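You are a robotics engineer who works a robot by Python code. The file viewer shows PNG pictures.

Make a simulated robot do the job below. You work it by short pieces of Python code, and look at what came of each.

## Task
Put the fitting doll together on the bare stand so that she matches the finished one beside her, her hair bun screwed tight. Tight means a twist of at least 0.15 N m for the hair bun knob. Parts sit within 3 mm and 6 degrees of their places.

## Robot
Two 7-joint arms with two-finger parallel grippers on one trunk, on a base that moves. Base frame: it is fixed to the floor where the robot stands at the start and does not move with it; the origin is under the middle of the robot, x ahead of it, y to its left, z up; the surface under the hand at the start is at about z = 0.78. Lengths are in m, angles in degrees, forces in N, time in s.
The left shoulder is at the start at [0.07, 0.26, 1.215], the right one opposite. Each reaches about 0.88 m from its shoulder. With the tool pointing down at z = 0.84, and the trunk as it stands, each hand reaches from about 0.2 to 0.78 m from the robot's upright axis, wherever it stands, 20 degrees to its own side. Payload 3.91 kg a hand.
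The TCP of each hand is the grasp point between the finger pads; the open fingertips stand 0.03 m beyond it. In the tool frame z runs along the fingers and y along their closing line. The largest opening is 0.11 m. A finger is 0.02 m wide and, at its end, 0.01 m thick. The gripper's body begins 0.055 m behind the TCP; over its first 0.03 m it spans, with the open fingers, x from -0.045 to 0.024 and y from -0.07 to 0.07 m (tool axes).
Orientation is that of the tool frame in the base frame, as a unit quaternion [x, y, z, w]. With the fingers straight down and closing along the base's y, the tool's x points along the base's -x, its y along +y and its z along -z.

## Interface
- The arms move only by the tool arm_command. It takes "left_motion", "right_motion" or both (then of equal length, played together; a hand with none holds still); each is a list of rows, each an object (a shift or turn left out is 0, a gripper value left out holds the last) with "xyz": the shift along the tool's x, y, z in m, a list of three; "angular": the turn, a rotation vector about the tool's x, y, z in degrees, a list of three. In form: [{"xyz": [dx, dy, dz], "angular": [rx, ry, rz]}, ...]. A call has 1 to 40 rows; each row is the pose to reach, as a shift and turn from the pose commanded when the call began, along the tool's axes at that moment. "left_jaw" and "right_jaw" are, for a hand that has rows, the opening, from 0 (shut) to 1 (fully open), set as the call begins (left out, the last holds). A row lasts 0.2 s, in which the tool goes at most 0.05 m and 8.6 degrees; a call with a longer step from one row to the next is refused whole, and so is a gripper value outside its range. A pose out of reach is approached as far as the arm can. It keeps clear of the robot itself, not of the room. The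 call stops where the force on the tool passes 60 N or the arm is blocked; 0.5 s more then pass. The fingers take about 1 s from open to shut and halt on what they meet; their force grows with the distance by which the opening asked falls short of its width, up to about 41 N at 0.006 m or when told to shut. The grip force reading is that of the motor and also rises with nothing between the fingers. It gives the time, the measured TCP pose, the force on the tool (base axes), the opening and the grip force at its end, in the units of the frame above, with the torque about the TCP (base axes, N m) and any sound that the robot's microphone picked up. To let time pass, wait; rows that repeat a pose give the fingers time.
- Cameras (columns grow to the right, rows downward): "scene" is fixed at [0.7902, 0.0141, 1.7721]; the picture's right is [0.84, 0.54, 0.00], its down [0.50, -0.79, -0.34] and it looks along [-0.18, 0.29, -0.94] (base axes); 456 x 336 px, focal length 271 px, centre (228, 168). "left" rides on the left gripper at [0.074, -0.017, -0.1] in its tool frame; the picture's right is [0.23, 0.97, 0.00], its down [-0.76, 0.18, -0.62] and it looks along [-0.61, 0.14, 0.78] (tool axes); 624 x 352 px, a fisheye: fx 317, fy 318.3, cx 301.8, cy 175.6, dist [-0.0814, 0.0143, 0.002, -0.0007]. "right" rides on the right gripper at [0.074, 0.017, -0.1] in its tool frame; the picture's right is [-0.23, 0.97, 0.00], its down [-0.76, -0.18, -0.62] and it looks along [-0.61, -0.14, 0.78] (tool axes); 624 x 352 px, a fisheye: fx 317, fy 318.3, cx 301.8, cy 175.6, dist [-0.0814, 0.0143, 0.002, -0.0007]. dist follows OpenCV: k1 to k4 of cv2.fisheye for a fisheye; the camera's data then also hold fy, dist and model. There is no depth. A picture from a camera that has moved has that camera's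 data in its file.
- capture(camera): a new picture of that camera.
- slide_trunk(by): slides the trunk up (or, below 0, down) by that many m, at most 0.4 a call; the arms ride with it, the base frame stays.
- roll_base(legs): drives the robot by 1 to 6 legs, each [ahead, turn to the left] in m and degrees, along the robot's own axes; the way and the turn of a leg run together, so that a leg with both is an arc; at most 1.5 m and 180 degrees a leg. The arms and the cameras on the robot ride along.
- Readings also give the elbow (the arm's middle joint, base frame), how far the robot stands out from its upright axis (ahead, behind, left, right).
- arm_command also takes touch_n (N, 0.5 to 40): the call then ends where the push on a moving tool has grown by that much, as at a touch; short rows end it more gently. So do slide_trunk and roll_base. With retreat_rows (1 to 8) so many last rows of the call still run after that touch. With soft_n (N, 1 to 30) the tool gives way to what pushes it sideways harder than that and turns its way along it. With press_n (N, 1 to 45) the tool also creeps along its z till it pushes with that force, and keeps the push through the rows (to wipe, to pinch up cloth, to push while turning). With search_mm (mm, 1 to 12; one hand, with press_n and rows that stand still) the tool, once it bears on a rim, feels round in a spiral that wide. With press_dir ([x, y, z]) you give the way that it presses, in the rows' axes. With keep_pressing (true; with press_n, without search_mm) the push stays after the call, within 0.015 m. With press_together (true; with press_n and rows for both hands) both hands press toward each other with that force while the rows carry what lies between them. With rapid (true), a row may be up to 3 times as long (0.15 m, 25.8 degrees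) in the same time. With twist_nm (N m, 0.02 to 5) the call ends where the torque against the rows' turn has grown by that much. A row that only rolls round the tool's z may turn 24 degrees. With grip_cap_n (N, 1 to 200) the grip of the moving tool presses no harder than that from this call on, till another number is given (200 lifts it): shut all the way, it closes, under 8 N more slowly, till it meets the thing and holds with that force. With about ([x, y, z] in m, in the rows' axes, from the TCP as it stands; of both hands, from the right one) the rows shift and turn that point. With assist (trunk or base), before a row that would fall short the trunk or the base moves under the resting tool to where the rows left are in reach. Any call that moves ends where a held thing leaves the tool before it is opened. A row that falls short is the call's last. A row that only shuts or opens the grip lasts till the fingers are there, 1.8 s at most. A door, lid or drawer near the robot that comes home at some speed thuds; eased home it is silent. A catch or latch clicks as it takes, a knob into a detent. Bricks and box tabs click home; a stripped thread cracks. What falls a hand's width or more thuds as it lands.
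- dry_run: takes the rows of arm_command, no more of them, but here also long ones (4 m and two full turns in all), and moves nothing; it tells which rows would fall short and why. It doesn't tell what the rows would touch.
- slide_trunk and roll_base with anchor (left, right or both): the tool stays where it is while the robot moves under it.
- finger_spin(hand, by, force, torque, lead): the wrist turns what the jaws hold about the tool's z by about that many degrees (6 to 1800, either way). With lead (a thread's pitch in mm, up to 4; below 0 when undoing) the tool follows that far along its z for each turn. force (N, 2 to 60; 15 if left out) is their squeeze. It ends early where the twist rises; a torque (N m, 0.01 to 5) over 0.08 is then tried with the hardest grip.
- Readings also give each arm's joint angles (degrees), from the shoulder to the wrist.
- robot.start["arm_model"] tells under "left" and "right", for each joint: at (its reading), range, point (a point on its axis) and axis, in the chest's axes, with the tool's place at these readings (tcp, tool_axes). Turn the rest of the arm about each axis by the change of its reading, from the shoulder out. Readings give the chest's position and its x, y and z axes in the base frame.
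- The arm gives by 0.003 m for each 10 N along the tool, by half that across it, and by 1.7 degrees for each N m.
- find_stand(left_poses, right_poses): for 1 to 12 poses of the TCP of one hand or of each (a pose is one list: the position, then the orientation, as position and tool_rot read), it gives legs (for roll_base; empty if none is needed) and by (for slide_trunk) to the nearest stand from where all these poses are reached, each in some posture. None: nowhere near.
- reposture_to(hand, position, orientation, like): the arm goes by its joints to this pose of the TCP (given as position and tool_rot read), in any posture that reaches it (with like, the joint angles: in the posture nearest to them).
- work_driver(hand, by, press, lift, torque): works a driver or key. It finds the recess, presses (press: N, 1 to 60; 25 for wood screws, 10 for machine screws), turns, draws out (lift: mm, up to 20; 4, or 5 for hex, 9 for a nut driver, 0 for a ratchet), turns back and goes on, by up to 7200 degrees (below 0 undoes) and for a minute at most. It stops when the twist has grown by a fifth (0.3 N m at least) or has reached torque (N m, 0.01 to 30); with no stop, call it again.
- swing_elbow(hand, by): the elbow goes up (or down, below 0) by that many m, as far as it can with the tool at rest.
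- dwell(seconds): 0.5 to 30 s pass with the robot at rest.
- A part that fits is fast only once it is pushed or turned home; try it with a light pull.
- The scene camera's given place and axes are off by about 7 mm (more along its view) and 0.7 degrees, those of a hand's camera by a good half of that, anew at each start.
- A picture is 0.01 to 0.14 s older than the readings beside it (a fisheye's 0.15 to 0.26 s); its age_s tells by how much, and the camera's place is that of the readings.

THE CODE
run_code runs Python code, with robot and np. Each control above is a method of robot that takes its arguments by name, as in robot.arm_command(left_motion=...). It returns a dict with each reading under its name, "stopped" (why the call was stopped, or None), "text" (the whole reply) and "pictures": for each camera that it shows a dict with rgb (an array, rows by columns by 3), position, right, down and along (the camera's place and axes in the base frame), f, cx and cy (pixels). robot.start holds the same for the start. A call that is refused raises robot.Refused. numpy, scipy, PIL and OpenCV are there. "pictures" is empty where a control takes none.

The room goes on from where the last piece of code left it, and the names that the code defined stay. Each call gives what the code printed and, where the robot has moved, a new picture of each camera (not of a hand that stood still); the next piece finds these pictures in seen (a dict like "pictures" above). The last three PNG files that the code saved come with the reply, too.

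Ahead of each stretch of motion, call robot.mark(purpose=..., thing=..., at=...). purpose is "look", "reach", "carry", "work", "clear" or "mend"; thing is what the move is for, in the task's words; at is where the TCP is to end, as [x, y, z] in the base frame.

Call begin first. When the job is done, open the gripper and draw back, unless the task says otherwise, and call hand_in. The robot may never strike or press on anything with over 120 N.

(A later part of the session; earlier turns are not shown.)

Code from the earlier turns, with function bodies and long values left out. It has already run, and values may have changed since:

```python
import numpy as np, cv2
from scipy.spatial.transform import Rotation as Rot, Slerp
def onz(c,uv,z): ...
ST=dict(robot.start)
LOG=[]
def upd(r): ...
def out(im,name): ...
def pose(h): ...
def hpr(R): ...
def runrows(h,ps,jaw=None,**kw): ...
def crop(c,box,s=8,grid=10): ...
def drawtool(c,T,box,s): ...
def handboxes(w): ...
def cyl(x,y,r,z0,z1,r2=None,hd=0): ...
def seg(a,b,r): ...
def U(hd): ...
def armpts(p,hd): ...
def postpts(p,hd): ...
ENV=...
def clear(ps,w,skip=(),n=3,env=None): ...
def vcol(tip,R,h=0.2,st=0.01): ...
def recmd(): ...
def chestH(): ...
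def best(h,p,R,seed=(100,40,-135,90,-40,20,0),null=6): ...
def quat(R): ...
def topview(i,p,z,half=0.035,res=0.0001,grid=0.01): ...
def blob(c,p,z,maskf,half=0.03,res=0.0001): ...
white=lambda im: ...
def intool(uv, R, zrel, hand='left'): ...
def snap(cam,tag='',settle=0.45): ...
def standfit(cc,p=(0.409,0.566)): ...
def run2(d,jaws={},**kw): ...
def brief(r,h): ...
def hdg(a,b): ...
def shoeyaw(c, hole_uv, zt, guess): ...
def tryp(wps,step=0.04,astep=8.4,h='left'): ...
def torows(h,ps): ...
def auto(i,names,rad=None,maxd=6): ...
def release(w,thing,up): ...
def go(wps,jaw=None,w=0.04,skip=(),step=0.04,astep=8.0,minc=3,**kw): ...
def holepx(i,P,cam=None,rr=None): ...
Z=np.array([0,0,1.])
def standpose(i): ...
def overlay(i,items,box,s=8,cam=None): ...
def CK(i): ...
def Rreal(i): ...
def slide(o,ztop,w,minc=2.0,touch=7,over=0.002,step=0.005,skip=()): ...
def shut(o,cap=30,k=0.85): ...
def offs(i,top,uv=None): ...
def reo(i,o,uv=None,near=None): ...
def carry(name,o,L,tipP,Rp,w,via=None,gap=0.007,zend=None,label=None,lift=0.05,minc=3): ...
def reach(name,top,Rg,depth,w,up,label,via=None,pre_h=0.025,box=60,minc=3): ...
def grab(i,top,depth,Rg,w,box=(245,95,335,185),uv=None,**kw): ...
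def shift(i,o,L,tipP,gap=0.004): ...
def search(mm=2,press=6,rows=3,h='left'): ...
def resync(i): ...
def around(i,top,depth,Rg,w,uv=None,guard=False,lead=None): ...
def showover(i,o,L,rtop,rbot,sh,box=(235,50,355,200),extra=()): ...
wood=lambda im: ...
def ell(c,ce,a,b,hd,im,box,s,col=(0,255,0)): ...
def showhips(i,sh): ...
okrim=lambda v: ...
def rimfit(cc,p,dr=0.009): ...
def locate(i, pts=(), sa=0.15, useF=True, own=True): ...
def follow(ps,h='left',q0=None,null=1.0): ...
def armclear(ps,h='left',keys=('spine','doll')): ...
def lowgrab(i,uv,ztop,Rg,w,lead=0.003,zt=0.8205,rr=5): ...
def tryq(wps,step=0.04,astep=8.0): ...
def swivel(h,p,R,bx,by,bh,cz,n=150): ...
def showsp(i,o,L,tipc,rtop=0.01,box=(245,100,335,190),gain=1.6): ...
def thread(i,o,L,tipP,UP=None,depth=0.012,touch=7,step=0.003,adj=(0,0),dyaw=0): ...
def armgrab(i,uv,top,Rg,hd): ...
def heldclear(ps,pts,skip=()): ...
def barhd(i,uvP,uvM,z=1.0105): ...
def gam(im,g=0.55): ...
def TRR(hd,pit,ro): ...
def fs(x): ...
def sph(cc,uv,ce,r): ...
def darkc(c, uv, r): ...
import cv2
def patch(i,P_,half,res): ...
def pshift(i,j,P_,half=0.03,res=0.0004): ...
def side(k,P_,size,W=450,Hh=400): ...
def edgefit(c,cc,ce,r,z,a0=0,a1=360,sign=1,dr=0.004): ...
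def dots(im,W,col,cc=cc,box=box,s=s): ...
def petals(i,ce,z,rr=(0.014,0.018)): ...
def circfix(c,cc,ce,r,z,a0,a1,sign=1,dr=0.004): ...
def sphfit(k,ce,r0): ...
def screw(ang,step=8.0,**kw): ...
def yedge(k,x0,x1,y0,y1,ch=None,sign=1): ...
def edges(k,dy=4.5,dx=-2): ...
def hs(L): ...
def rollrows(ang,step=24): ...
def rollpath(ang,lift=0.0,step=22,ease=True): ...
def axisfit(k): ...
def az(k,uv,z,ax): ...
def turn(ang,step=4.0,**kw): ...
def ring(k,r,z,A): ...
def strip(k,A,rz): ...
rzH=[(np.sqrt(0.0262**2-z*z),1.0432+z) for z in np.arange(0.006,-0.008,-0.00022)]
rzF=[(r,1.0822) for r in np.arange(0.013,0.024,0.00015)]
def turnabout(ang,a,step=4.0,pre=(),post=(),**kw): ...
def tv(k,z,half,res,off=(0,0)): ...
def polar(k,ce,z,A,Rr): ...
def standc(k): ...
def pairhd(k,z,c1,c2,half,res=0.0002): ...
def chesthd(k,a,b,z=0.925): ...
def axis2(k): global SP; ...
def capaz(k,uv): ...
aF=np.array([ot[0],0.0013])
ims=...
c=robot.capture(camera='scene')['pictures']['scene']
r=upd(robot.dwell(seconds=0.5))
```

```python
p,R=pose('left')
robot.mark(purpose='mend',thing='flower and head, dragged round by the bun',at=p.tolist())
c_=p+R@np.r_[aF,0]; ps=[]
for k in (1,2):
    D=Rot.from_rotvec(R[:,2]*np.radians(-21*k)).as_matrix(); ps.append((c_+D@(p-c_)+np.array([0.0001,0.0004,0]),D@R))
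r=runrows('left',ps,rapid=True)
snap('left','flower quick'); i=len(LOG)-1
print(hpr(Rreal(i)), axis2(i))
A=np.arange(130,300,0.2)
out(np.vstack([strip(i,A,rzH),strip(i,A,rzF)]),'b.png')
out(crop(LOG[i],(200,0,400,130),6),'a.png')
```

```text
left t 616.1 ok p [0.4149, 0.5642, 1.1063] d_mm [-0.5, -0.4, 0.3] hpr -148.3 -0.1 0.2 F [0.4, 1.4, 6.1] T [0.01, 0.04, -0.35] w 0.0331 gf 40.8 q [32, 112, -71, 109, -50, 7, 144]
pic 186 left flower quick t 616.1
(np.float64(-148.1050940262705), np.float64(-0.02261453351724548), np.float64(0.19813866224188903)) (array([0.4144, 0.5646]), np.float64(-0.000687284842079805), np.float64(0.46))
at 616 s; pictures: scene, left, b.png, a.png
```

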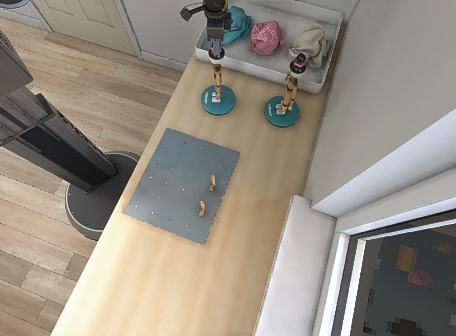

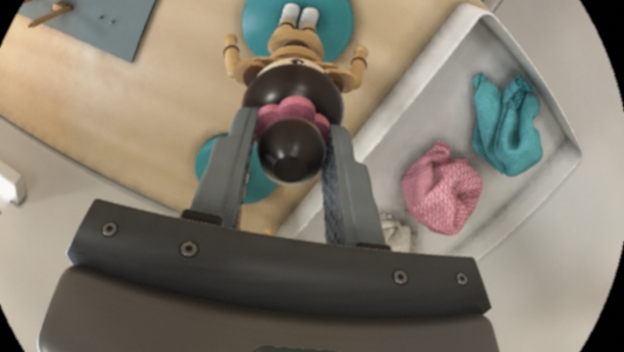

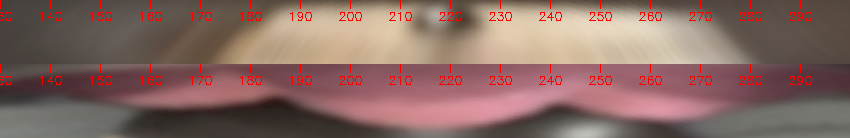

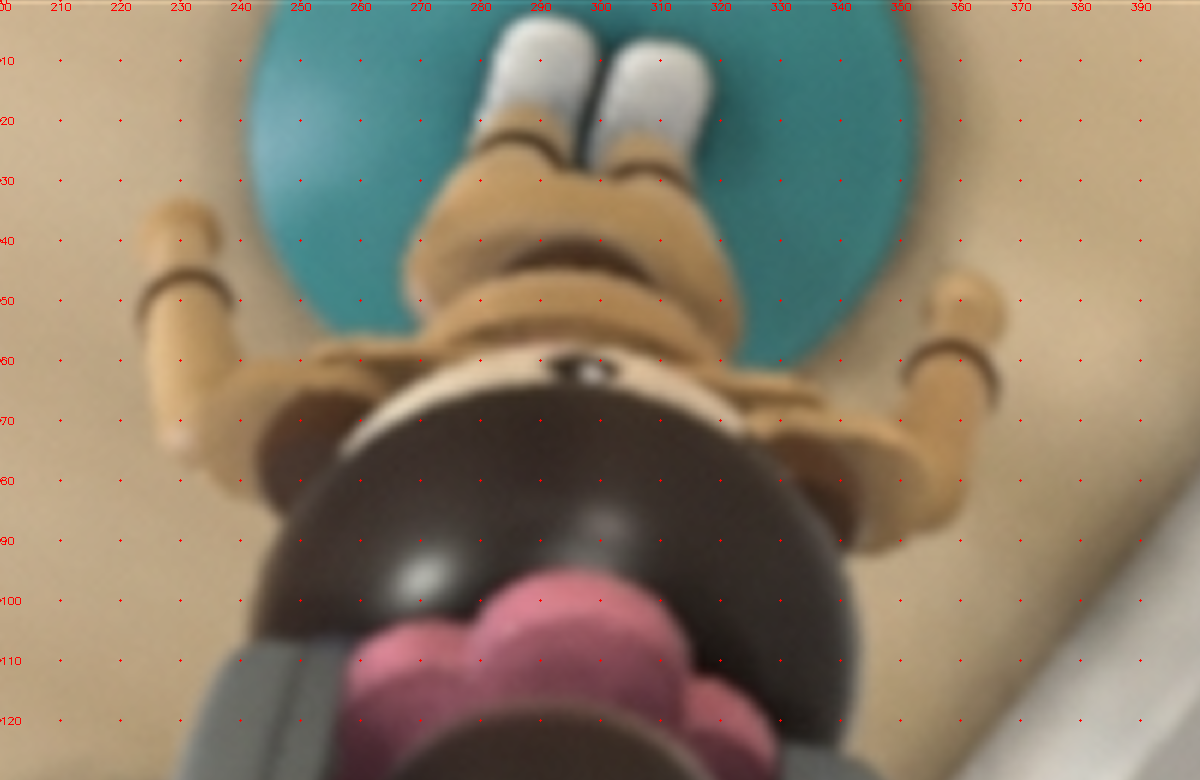

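```python
print('chest',chesthd(186,(230,39.3),(360.7,51.5)), chesthd(186,(231,45),(358.5,57.5),0.93))
for k,a,b in [(184,(286,14),(305,6)),(185,(285,12.5),(304,9)),(186,(291,8),(309.5,12))]:
    c1=onz(CK(k),a,0.805)[:2]; c2=onz(CK(k),b,0.805)[:2]
    print(k,c1,c2,pairhd(k,0.805,c2,c1,0.010),pairhd(k,0.805,c1,c2,0.010))
ims=[topview(k,(0.413,0.564),0.805,0.05,0.0002) for k in (184,185,186)]
out(np.hstack(ims),'a.png')
```

```text
chest (218.5, 0.1219) (218.2, 0.1176)
184 [0.39624761 0.55079097] [0.39029741 0.57664465] (194.6, 0.0262, 0.94) (14.0, 0.026, 0.94)
185 [0.39714054 0.54867701] [0.39127134 0.57229999] (194.4, 0.0252, 0.97) (14.8, 0.0252, 0.97)
186 [0.4033245  0.54329253] [0.3909352  0.56371397] (211.4, 0.0249, 0.95) (31.1, 0.025, 0.95)
at 616 s; pictures: a.png
```

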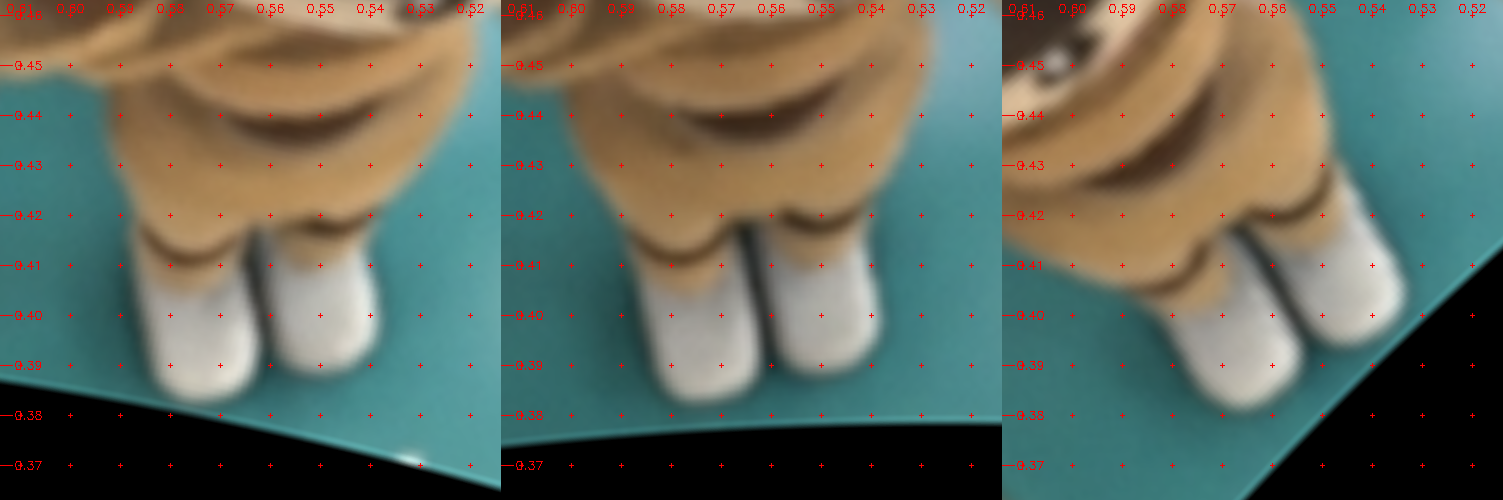

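```python
C0_=np.array([0.409,0.566]); u=U(198.9)[:2]; v=U(288.9)[:2]
im=np.full((900,1400,3),255,np.uint8)
for j,k in enumerate(['leg','body','waistOn','chestOn','armOnP','armOnM','capOnP','capOnM','neckOn','headOn','hairOn','flowerOn']):
    P=ENV[k]; col=tuple(int(x) for x in np.random.RandomState(j).randint(0,200,3))
    for q in P:
        a=(q[:2]-C0_)@v; b=(q[:2]-C0_)@u
        cv2.circle(im,(int(400+a*4000),int(880-(q[2]-0.89)*4000)),2,col,-1); cv2.circle(im,(int(1100+b*4000),int(880-(q[2]-0.89)*4000)),2,col,-1)
for z in np.arange(0.9,1.11,0.01): cv2.putText(im,'%.2f'%z,(0,int(880-(z-0.89)*4000)),0,0.4,(255,0,0),1)
for a in np.arange(-0.08,0.081,0.01): cv2.putText(im,'%d'%round(a*1000),(int(392+a*4000),895),0,0.4,(255,0,0),1)
out(im,'a.png')
print([(k,c['tag']) for k,c in enumerate(LOG) if k<160])
```

```text
[(0, 'start'), (1, 'start'), (2, 'start'), (3, 'doll low'), (4, 'doll high'), (5, 'doll high rest'), (6, ''), (7, 'stand'), (8, 'tray1'), (9, 'tray2'), (10, 'parked'), (11, 'hand'), (12, 'after turn'), (13, 'over shoeB'), (14, 'pre shoeB'), (15, 'at shoeB'), (16, 'grip shoeB'), (17, 'near rods'), (18, 'over rod P'), (19, 'over rod P again'), (20, 'over rod P 2'), (21, 'on rod P'), (22, 'on rod P'), (23, 'shoe down'), (24, 'released'), (25, 'pre shoeA'), (26, 'at shoeA'), (27, 'grip shoeA'), (28, 'over rod M'), (29, 'on rod M'), (30, 'shoe2 down'), (31, 'pre shinL'), (32, 'around'), (33, 'gripped'), (34, 'over shinL'), (35, 'threaded'), (36, 'shin down'), (37, 'released'), (38, 'pre shinR'), (39, 'around'), (40, 'gripped'), (41, 'over shinR'), (42, 'over M'), (43, 'released'), (44, 'pre kneeL'), (45, 'around knee'), (46, 'gripped'), (47, 'over kneeL'), (48, 'shifted'), (49, 'knee stop'), (50, 'knee down'), (51, 'knee search'), (52, 'released'), (53, 'pre kneeR'),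 (54, 'around knee'), (55, 'gripped'), (56, 'over kneeR'), (57, 'threaded'), (58, 'released'), (59, 'pre thighL'), (60, 'around'), (61, 'gripped'), (62, 'over thighL'), (63, 'thigh down'), (64, 'pre thighR'), (65, 'around'), (66, 'gripped'), (67, 'over thighR'), (68, 'thigh down'), (69, 'pre hips'), (70, 'around hips'), (71, 'gripped'), (72, 'over hips'), (73, 'hips down'), (74, 'hips pulled'), (75, 'pre waist'), (76, 'around'), (77, 'gripped'), (78, 'near spine'), (79, 'shifted'), (80, 'waist on'), (81, 'waist down'), (82, 'released'), (83, 'pre chest'), (84, 'around'), (85, 'gripped'), (86, 'beside spine'), (87, 'chest on'), (88, 'chest down'), (89, 'released'), (90, 'pre armB'), (91, 'around tab'), (92, 'gripped'), (93, 'arm lifted'), (94, 'before pin P'), (95, 'shifted'), (96, 'arm on pin'), (97, 'pre armA'), (98, 'again'), (99, 'around tab'), (100, 'gripped'), (101, 'before pin M'), (102, 'shifted'), (103, 'arm on pin M'), (104, 'arm on pin M'), (105, 'squared'), (106, 'pre cap2'), (107, 'around'), (108, 'gripped'), (109, 'cap lifted'), (110, 'cap before pin M'), (111, 'shifted'), (112, 'cap on pin M'), (113, 'pre cap1'), (114, 'around'), (115, 'gripped'), (116, 'face look'), (117, 'cap before pin P'), (118, 'shifted'), (119, 'cap on pin P'), (120, 'squared'), (121, 'pre neck'), (122, 'around'), (123, 'gripped'), (124, 'neck before spine'), (125, 'shifted'), (126, 'neck threaded'), (127, 'neck down'), (128, 'pre head'), (129, 'around head'), (130, 'gripped'), (131, 'head before spine'), (132, 'shifted'), (133, 'head threaded'), (134, 'head down'), (135, 'pre hair'), (136, 'around hair'), (137, 'gripped'), (138, 'hair lifted'), (139, 'hair before spine'), (140, 'shifted'), (141, 'hair threaded'), (142, 'hair down'), (143, 'pre flower'), (144, 'around'), (145, 'gripped'),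 (146, 'flower before spine'), (147, 'shifted'), (148, 'flower down'), (149, 'pre bun'), (150, 'around bun'), (151, 'gripped'), (152, 'bun before spine'), (153, 'shifted'), (154, 'bun on tip'), (155, 'first stroke'), (156, 'spin1'), (157, 'spin2'), (158, 'spin3'), (159, 'face check')]
at 616 s; pictures: a.png
```

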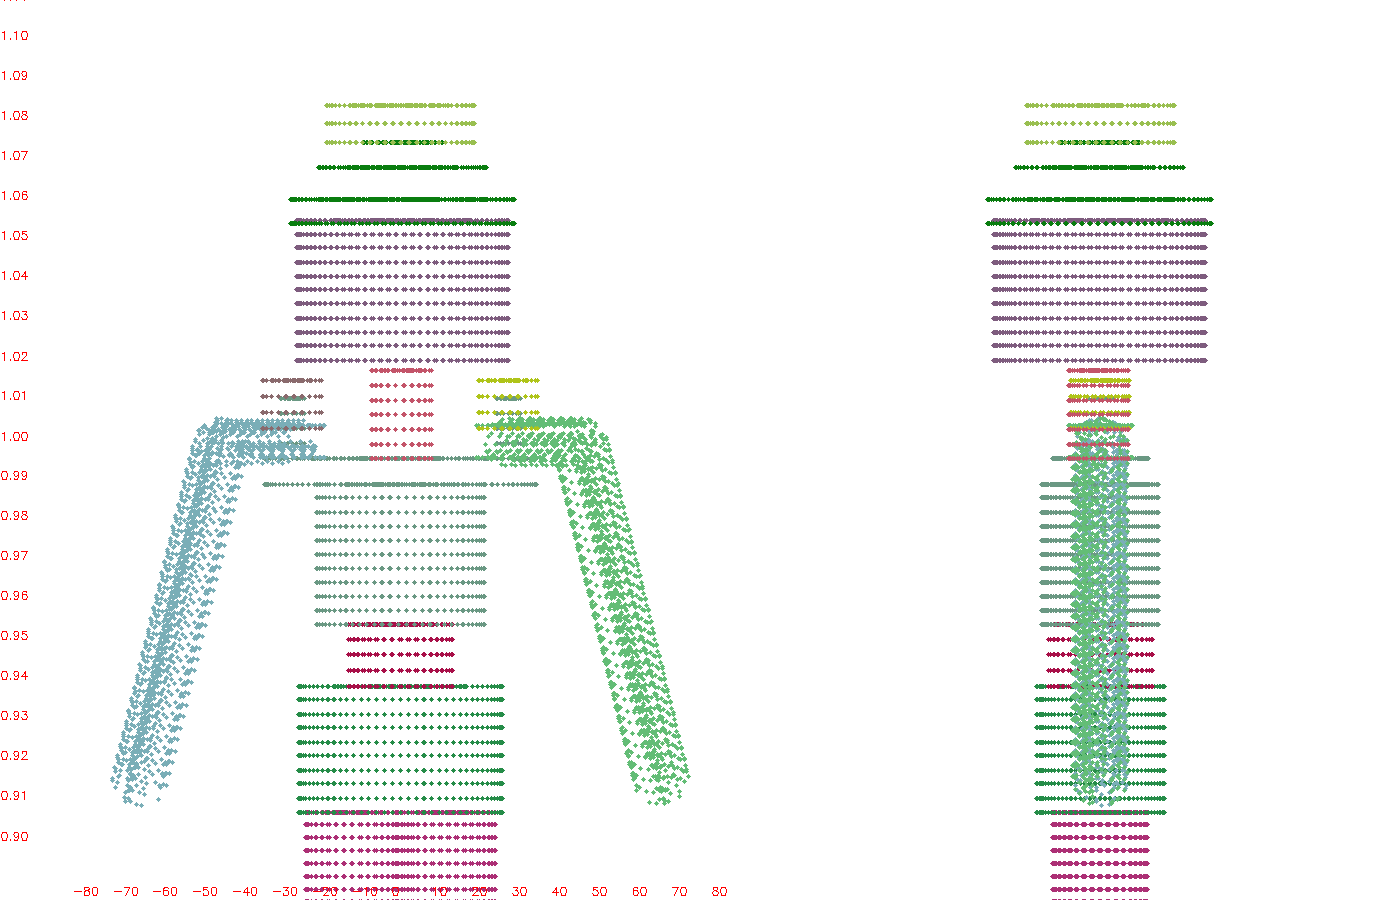

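```python
def tile(ks,box=(180,0,420,200),s=2):
    ims=[cv2.putText(crop(LOG[k],box,s,0),str(k)+' '+LOG[k]['tag'],(5,20),0,0.6,(255,0,0),2) for k in ks]
    return np.vstack([np.hstack(ims[i:i+3]) for i in range(0,len(ks),3)])
out(tile([83,84,89,90,96,105]),'a.png')
out(tile([116,120,124,127,131,134]),'b.png')
out(np.hstack([LOG[3]['rgb'],LOG[5]['rgb']]),'c.png')
```

```text
at 616 s; pictures: a.png, b.png, c.png
```

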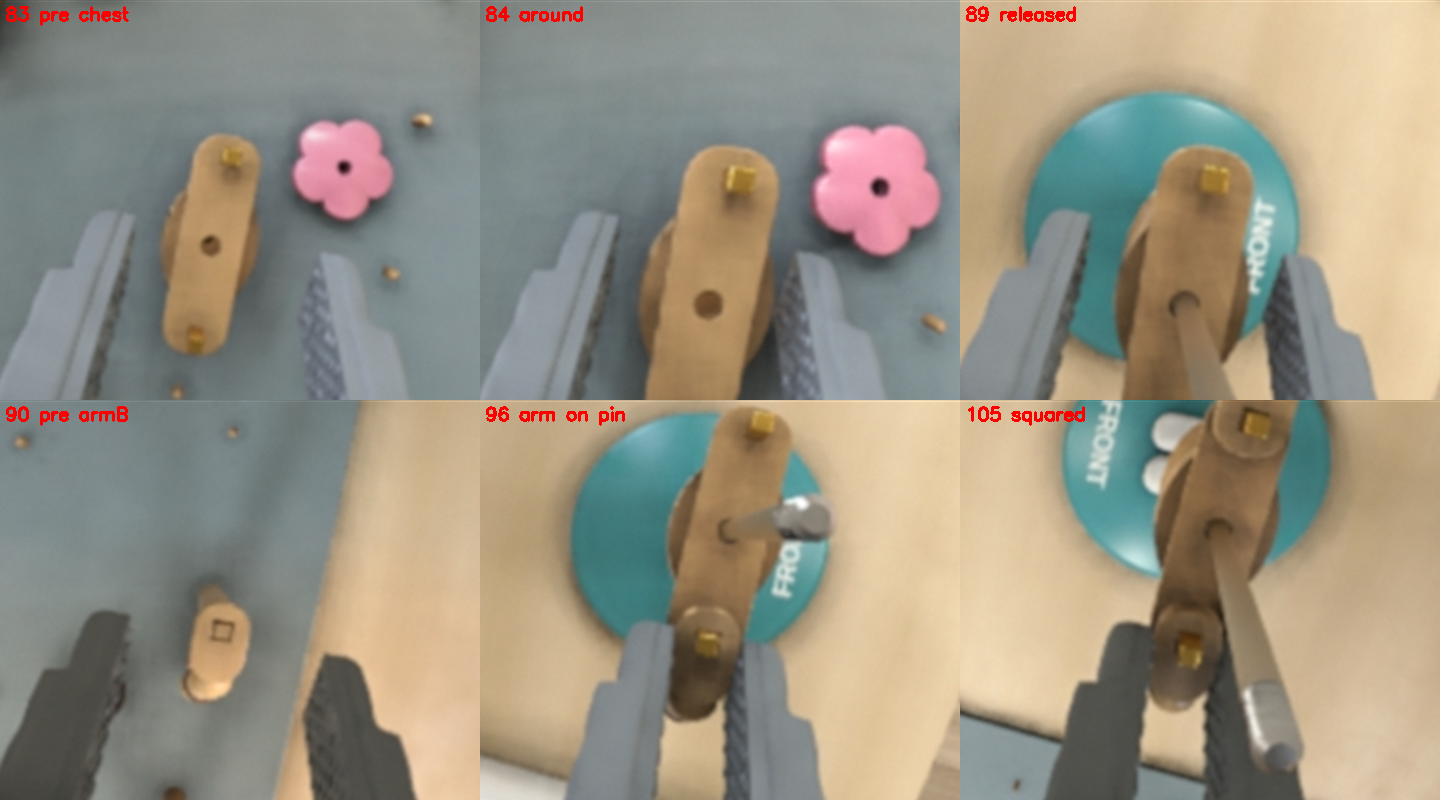

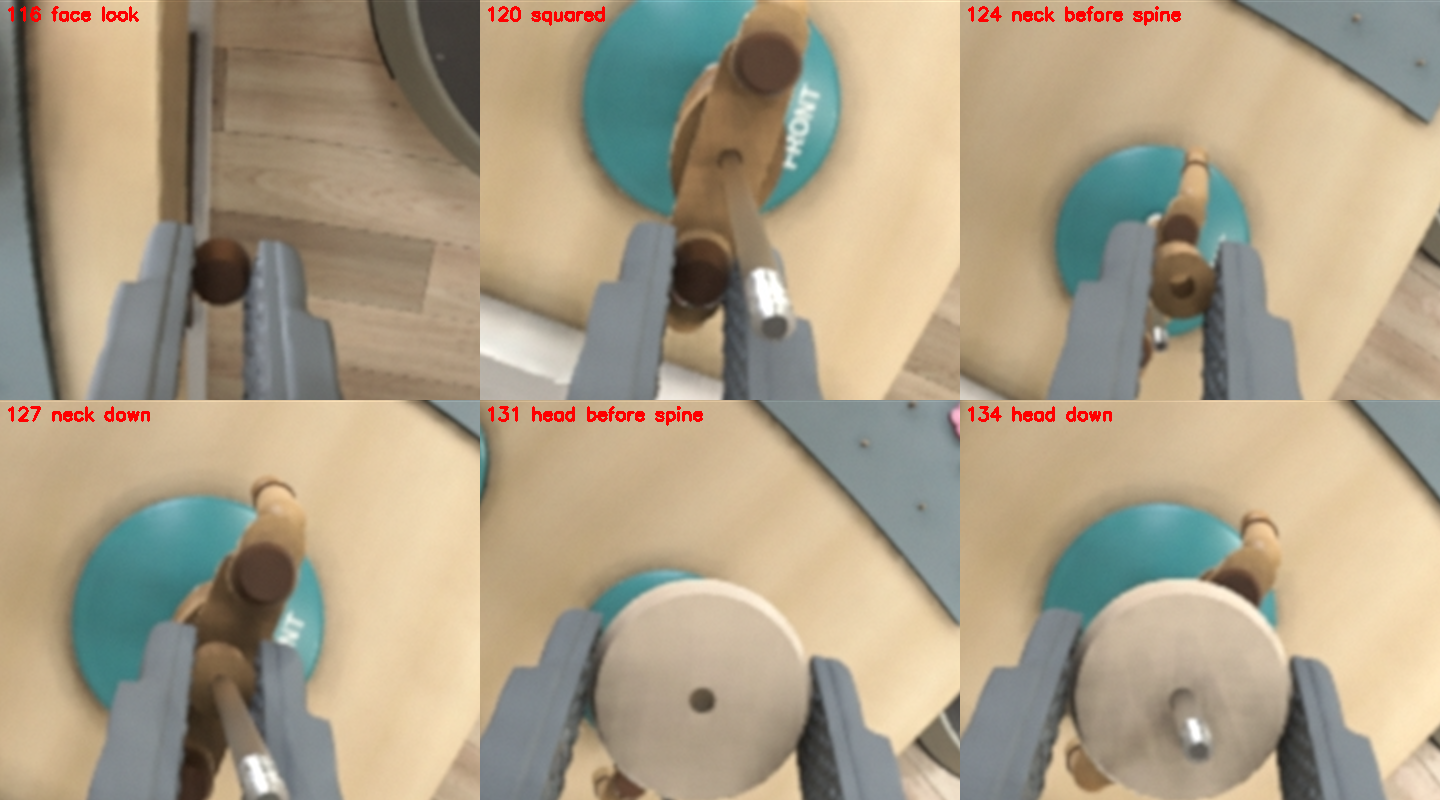

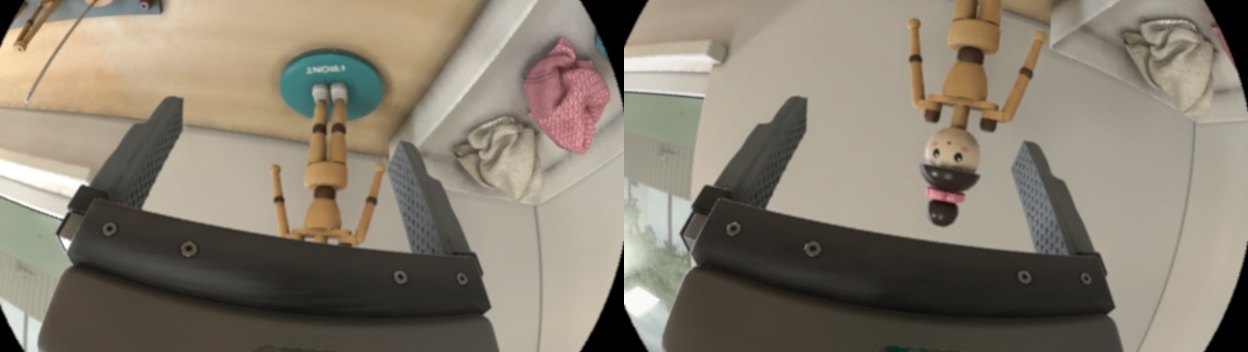

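```python
p,R=pose('left'); print(p)
robot.mark(purpose='reach',thing='hair bun',at=[0.4145,0.5645,1.1205])
r=runrows('left',[(p+Z*0.002,R)],jaw=0.047/0.11)
p1=np.array([p[0],p[1],1.1205])
r=runrows('left',[(p1,R),(p1,R)])
snap('left','around bun'); i=len(LOG)-1
ax,dz,e=axis2(i); print(ax,dz,e,hpr(Rreal(i)))
A=np.arange(130,300,0.2)
out(np.vstack([strip(i,A,rzH),strip(i,A,rzF)]),'b.png')
out(crop(LOG[i],(200,0,400,190),6),'a.png')
```

```text
[0.41537141 0.56455473 1.10599682]
left t 616.8 ok p [0.415, 0.5645, 1.106] d_mm [-0.4, -0.1, -2.0] hpr -147.2 -0.1 0.2 F [0.2, 0.5, 0.2] T [0.03, -0.01, 0.0] w 0.0474 gf 0.1 q [32, 113, -71, 109, -50, 7, 146]
left t 617.7 ok p [0.4154, 0.5638, 1.1192] d_mm [0.0, -0.8, -1.3] hpr -147.2 -0.1 0.2 F [-0.1, -0.2, -0.5] T [0.03, 0.01, 0.02] w 0.0474 gf 0.1 q [32, 114, -69, 110, -51, 8, 146]
pic 187 left around bun t 617.7
[0.4146 0.565 ] 0.0005428900572217454 0.71 (np.float64(-147.30385460024985), np.float64(-0.04022027480555034), np.float64(0.16799823029474323))
at 618 s; pictures: scene, left, b.png, a.png
```

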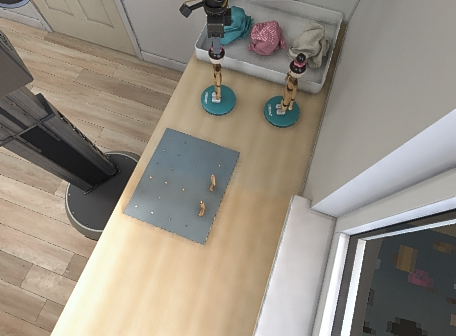

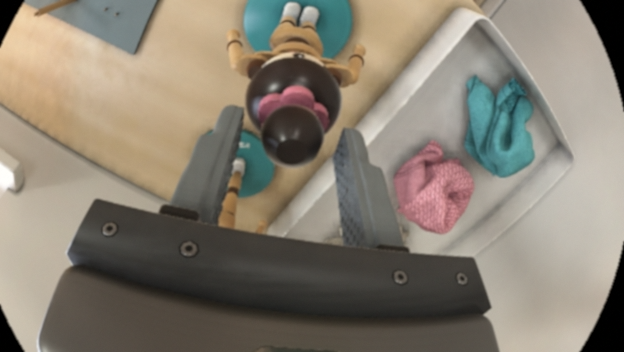

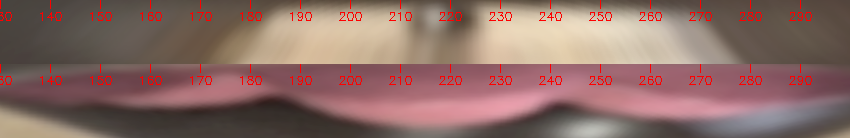

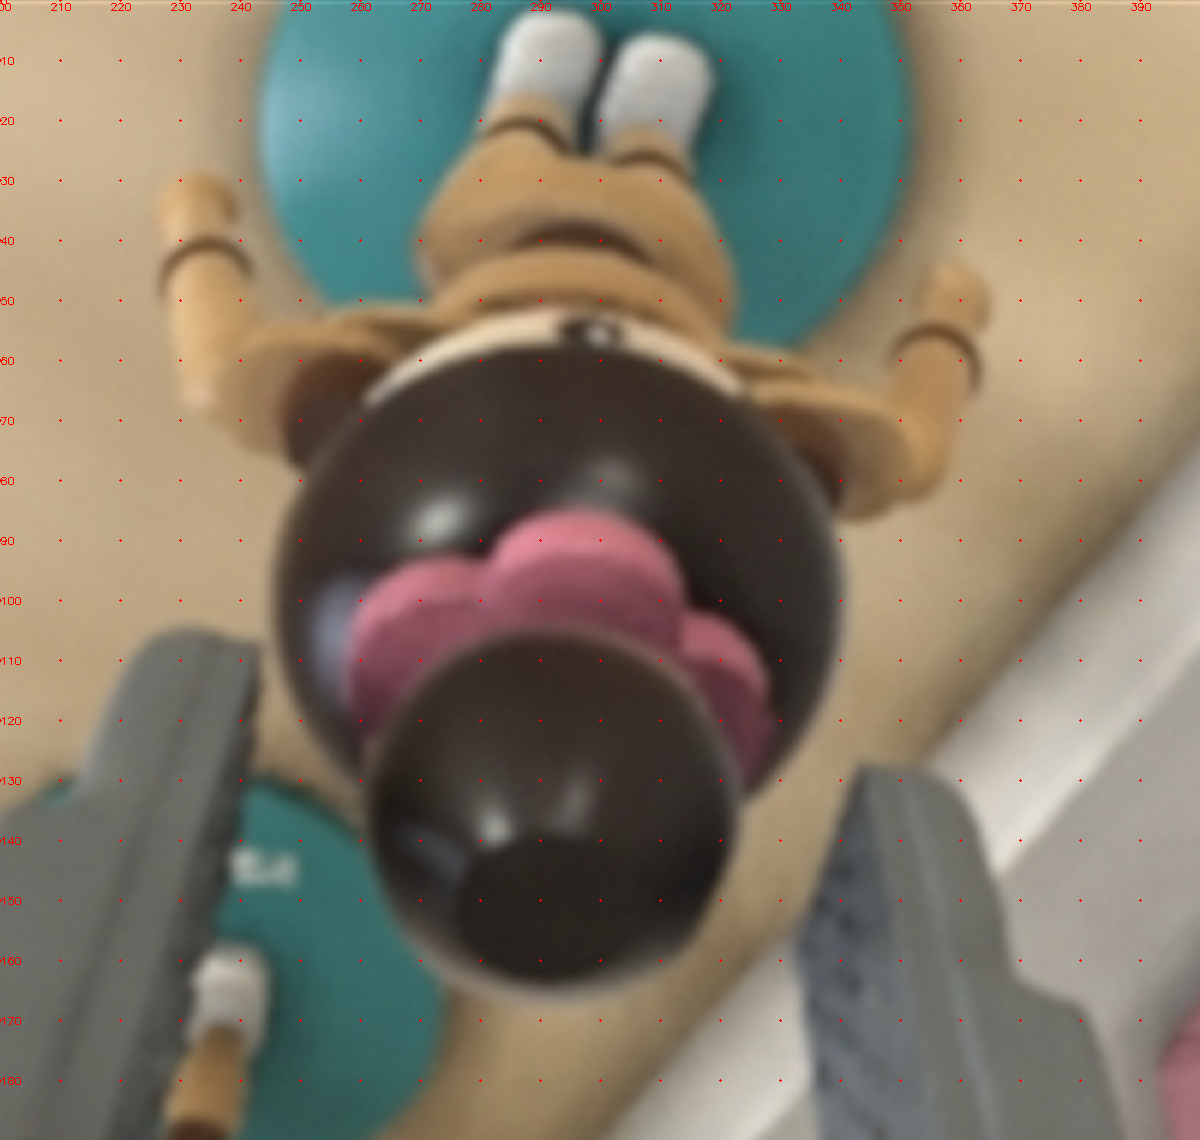

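```python
p,R=pose('left'); p1=np.array([0.4147,0.5652,1.1205])
r=runrows('left',[(p1,R)]*2,jaw=0.0)
r=upd(robot.dwell(seconds=0.5)); brief(r,'left')
robot.mark(purpose='work',thing='hair bun',at=p1.tolist())
r=turn(6,step=1.0,twist_nm=0.24)
snap('left','bun check'); i=len(LOG)-1
print(hpr(Rreal(i)))
out(np.vstack([strip(i,A,rzH),strip(i,A,rzF)]),'b.png')
```

```text
left t 618.7 ok p [0.4141, 0.5643, 1.1197] d_mm [-0.6, -0.9, -0.8] hpr -147.2 -0.0 0.1 F [1.2, -2.3, 0.8] T [0.0, 0.0, 0.02] w 0.0288 gf 41.5 q [32, 114, -69, 109, -51, 8, 145]
left t 619.2 ok p [0.414, 0.5643, 1.1197] d_mm [-0.7, -0.9, -0.8] hpr -147.2 -0.0 0.1 F [0.2, -1.7, 0.4] T [-0.02, -0.02, 0.04] w 0.0288 gf 41.4 q [32, 114, -69, 109, -51, 8, 145]
left t 621.2 ok p [0.4136, 0.5655, 1.1202] d_mm [-1.1, 0.3, -0.3] hpr -153.4 -0.1 0.3 F [-1.0, 3.5, 0.9] T [0.1, -0.01, 0.11] w 0.0288 gf 41.1 q [31, 114, -69, 110, -51, 8, 139]
pic 188 left bun check t 621.2
(np.float64(-153.40473096046614), np.float64(-0.0038941392814325557), np.float64(0.2936586844882101))
at 621 s; pictures: scene, left, b.png
```

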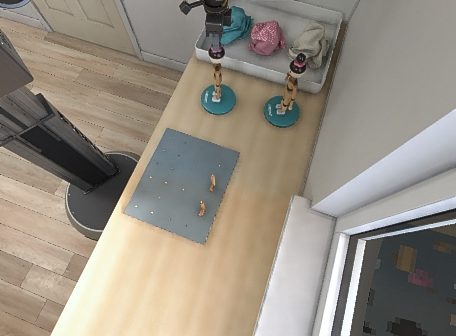

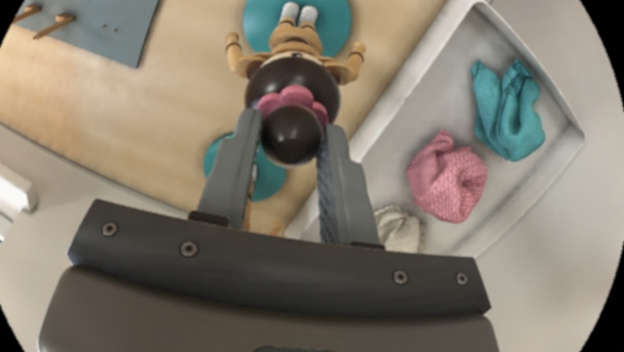

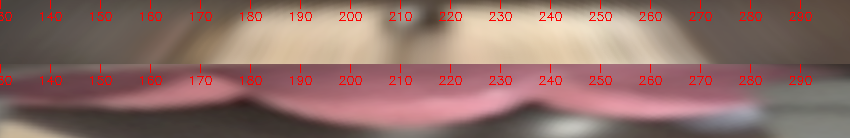

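```python
out(np.hstack([crop(LOG[k],(215,0,375,100),4.5) for k in (187,188)]),'a.png')
def shoes(k,a,b):
    c1=onz(CK(k),a,0.805)[:2]; c2=onz(CK(k),b,0.805)[:2]
    x=pairhd(k,0.805,c2,c1,0.010); y=pairhd(k,0.805,c1,c2,0.010); return round((x[0]%180+y[0]%180)/2+180,1),np.round((c1+c2)/2,4)
print(shoes(186,(291,8),(309.5,12)),shoes(187,(292,7.5),(310,11.5)),shoes(188,(291,8),(309,11.5)))
print(axis2(188))
for k in (186,187,188): print(standc(k))
```

```text
(211.2, array([0.3971, 0.5535])) (210.8, array([0.3978, 0.5549])) (206.0, array([0.3968, 0.5572]))
(array([0.4141, 0.5651]), np.float64(0.0006082672939500267), np.float64(0.61))
(array([0.41288327, 0.56347501]), np.float64(-0.000687284842079805), 66)
(array([0.41305756, 0.5636528 ]), np.float64(0.0005428900572217454), 55)
(array([0.41259473, 0.56431131]), np.float64(0.0006082672939500267), 68)
at 621 s; pictures: a.png
```

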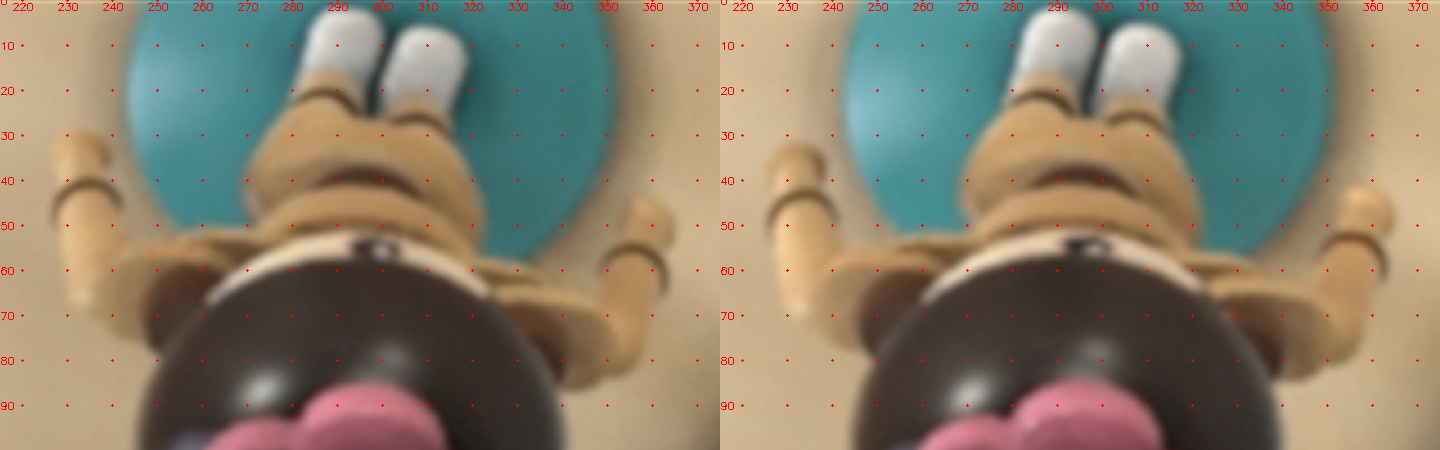

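```python
p,R=pose('left'); p1=p+np.array([-0.0002,0.0006,-0.003])
r=runrows('left',[(p1,R)]*3); print(r.get('left_mean force'))
```

```text
left t 621.8 ok p [0.4136, 0.5657, 1.1202] d_mm [-0.9, -0.1, 2.7] hpr -153.4 -0.1 0.3 F [-0.4, 2.9, 7.9] T [0.05, 0.0, 0.03] w 0.0288 gf 41.4 q [31, 114, -69, 109, -51, 8, 139]
[-0.89, 2.89, 7.49]
at 622 s; pictures: scene
```

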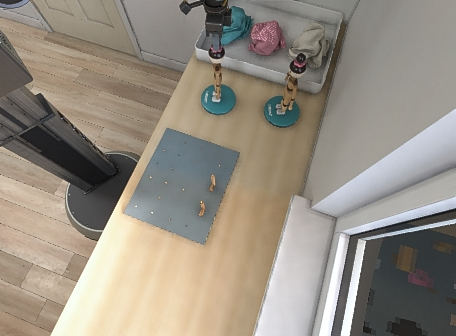

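```python
p,R=pose('left'); p1=p+np.array([-0.0002,0.0006,-0.0005])
ps=[(p1,R)]+[(p1,R@Rot.from_euler('z',1.2*k,degrees=True).as_matrix()) for k in range(1,7)]
r=runrows('left',ps,twist_nm=0.25); print(r['stopped'])
snap('left','bun check 2'); i=len(LOG)-1
print(hpr(Rreal(i)))
out(np.vstack([strip(i,A,rzH),strip(i,A,rzF)]),'b.png')
out(np.hstack([crop(LOG[k],(215,0,375,100),4.5) for k in (188,i)]),'a.png')
print(shoes(i,(290,8),(308.5,11)))
```

```text
left t 624.6 ok p [0.4132, 0.5656, 1.1201] d_mm [-1.1, -0.8, 3.1] hpr -160.2 -0.3 0.2 F [1.8, 0.4, 9.0] T [-0.01, 0.02, 0.14] w 0.0288 gf 41.0 q [31, 114, -69, 109, -50, 8, 133]
None
pic 189 left bun check 2 t 624.6
(np.float64(-160.27581126993744), np.float64(-0.24402862321438648), np.float64(0.14695857307296833))
(206.0, array([0.3968, 0.559 ]))
at 625 s; pictures: scene, left, b.png, a.png
```

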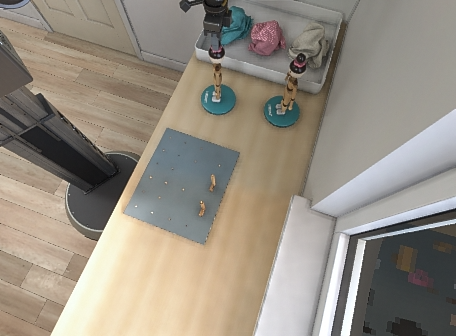

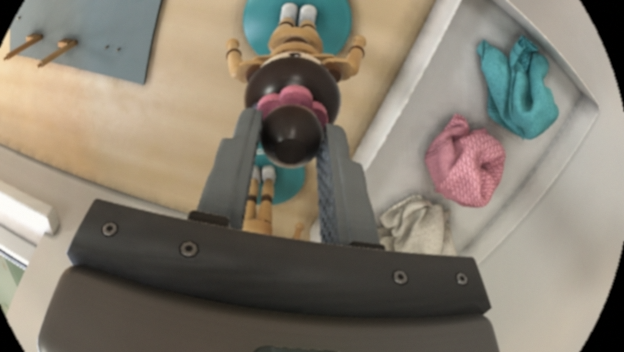

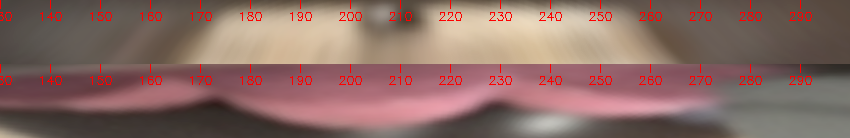

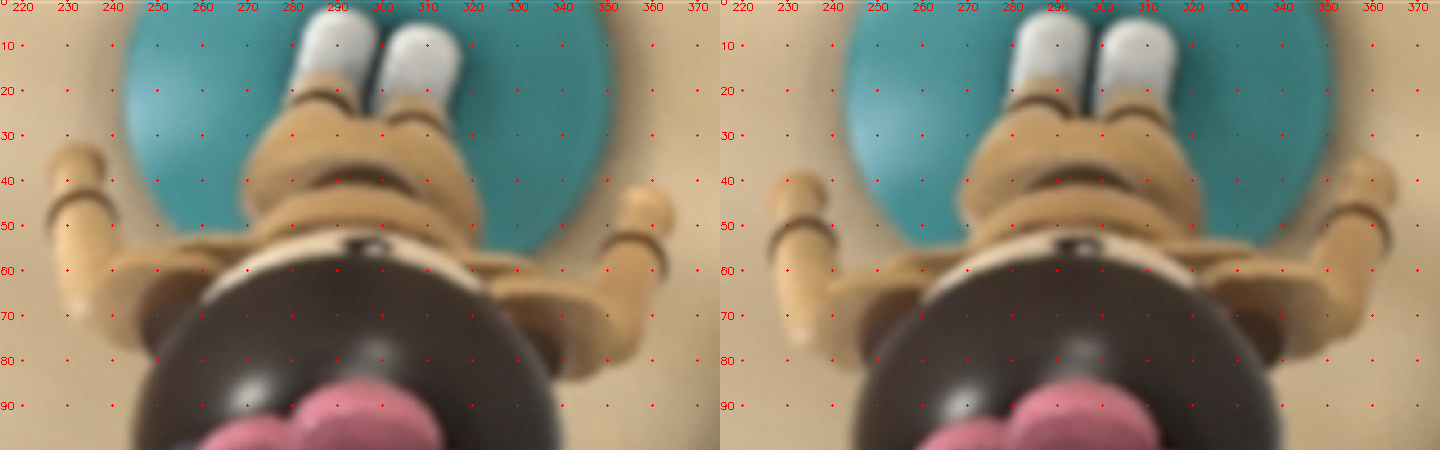

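```python
print('chest188',chesthd(188,(232.3,36.5),(358.5,46.5)), chesthd(188,(233.5,43),(356.5,52.5),0.93))
print('chest189',chesthd(189,(232.3,43),(358.7,40.3)), chesthd(189,(233.5,49),(356.7,46.3),0.93))
import time as _t
t0=ST['time_s']
r=turn(21,step=1.5,twist_nm=0.28); print(r['stopped'], r['time_s']-t0)
snap('left','seat find'); i=len(LOG)-1
print(hpr(Rreal(i)))
A=np.arange(110,280,0.2)
out(np.vstack([strip(i,A,rzH),strip(i,A,rzF)]),'b.png')
out(crop(LOG[i],(215,0,375,100),7),'a.png')
```

```text
chest188 (214.1, 0.1228) (214.2, 0.1184)
chest189 (213.5, 0.1211) (213.5, 0.1168)
   (cmd reset)
left t 627.2 STOP p [0.4141, 0.5659, 1.12] d_mm [0.0, 0.0, 0.0] hpr -169.9 0.0 -0.1 F [-1.7, -1.5, 0.1] T [-0.01, 0.02, 0.02] w 0.0289 gf 41.0 q [30, 114, -68, 109, -49, 9, 123]
   > stopped in row 7 (left hand): the torque grew by the amount asked; the commanded pose is now the measured one
stopped in row 7 (left hand): the torque grew by the amount asked; the commanded pose is now the measured one 2.6000000000000227
pic 190 left seat find t 627.2
(np.float64(-169.84657243652083), np.float64(0.04410127832552393), np.float64(-0.10587767729405434))
at 627 s; pictures: scene, left, b.png, a.png
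```

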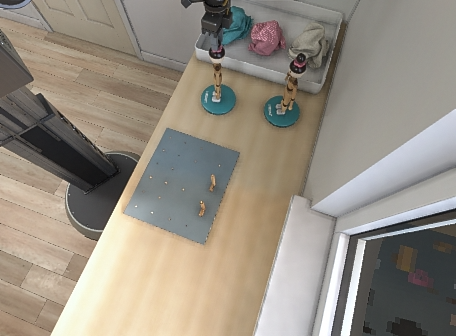

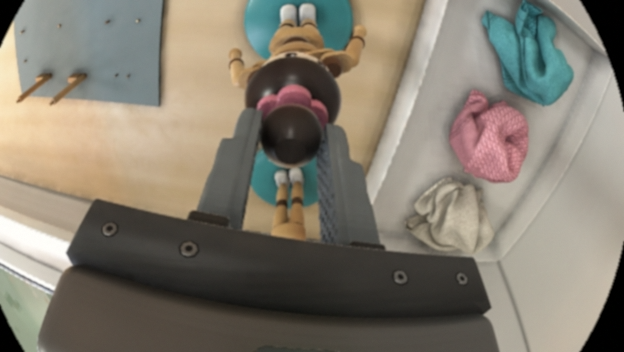

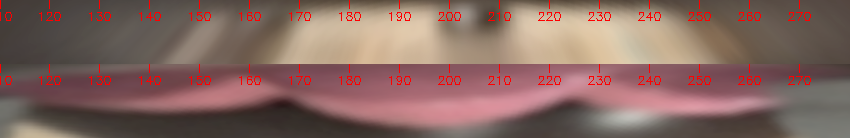

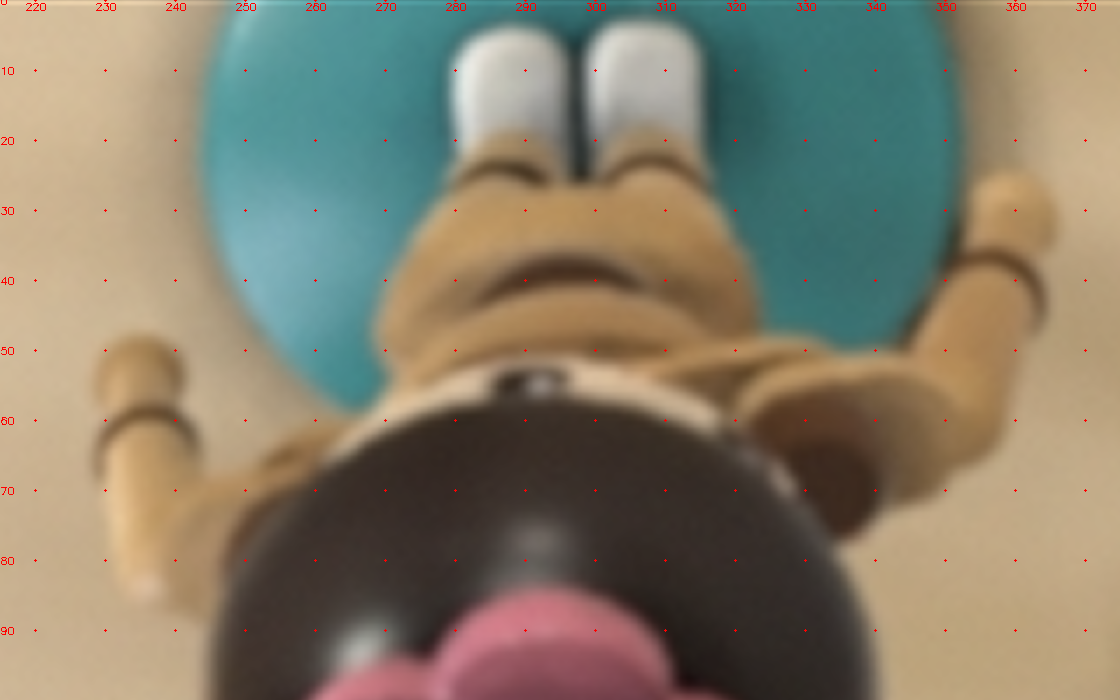

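```python
print(shoes(190,(287.5,10),(307,8.5)))
print('chest190',chesthd(190,(234.8,53.7),(359.5,30.5)), chesthd(190,(236,59),(357,36.5),0.93))
# knee line as a second measure of the stand's heading
for k,a,b in [(184,(287.5,28),(304,20.5)),(185,(285.5,26.3),(308,24)),(186,(286,22.5),(307.5,27.5)),(188,(286.5,21),(308,25.3)),(189,(286,22),(308,24)),(190,(286,23.7),(308,23))]:
    c1=onz(CK(k),a,0.856)[:2]; c2=onz(CK(k),b,0.856)[:2]
    try: print(k,pairhd(k,0.856,c2,c1,0.006),pairhd(k,0.856,c1,c2,0.006))
    except Exception as e: print(k,'x')
# FRONT text in the scene camera for both dolls
c=robot.capture(camera='scene')['pictures']['scene']; out(crop(c,(190,75,310,135),11,0),'a.png')
```

```text
(205.9, array([0.3954, 0.5574]))
chest190 (214.2, 0.1232) (214.2, 0.1182)
184 (192.4, 0.0259, 0.94) (12.4, 0.0274, 0.94)
185 (193.3, 0.0245, 0.92) (13.0, 0.0251, 0.88)
186 (209.8, 0.0244, 0.85) (29.9, 0.0248, 0.87)
188 (205.5, 0.0245, 0.9) (25.6, 0.0247, 0.86)
189 (205.0, 0.0244, 0.93) (25.1, 0.0247, 0.85)
190 (206.2, 0.0242, 0.84) (26.2, 0.0246, 0.84)
at 627 s; pictures: a.png
```

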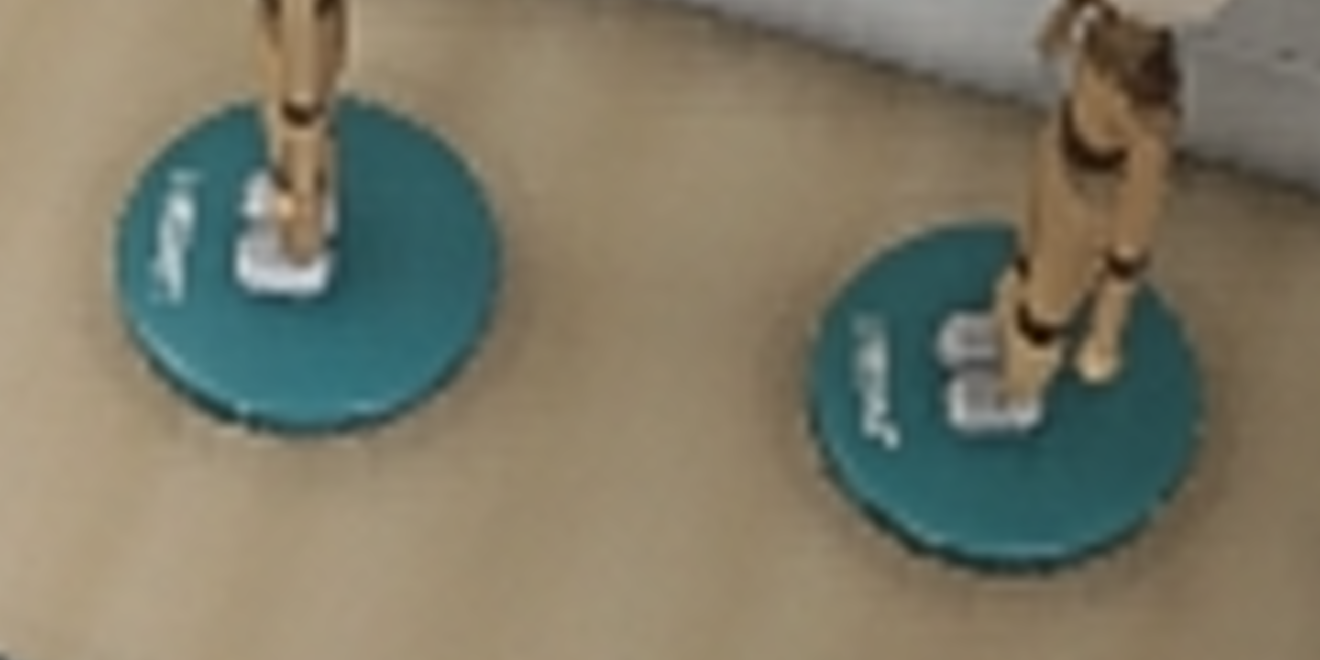

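```python
print('chest184',chesthd(184,(242,72),(357.5,16.5)), chesthd(184,(243,77.5),(355.5,23.5),0.93))
p,R=pose('left'); SEAT=(hpr(R)[0],205.9); p1=p+np.array([-0.0003,-0.0003,-0.0033])
robot.mark(purpose='mend',thing='head and flower, brought round by the hair bun',at=p.tolist())
ps=[(p1,R)]+[(p1,R@Rot.from_euler('z',-1.0*k,degrees=True).as_matrix()) for k in range(1,37)]
r=runrows('left',ps)
snap('left','bun eased back'); i=len(LOG)-1
print(hpr(Rreal(i)))
A=np.arange(140,310,0.2)
out(np.vstack([strip(i,A,rzH),strip(i,A,rzF)]),'b.png')
out(crop(LOG[i],(215,0,375,100),7),'a.png')
```

```text
chest184 (196.0, 0.1225) (196.0, 0.118)
left t 634.8 ok p [0.412, 0.5665, 1.1191] d_mm [-1.8, 0.9, 2.4] hpr -134.4 0.0 -0.1 F [-1.2, 1.3, 6.1] T [-0.03, 0.03, -0.17] w 0.0282 gf 40.9 q [33, 114, -70, 109, -52, 8, 158]
pic 191 left bun eased back t 634.8
(np.float64(-134.28101019135354), np.float64(0.021120763196339428), np.float64(-0.017079261260981974))
at 635 s; pictures: scene, left, b.png, a.png
```

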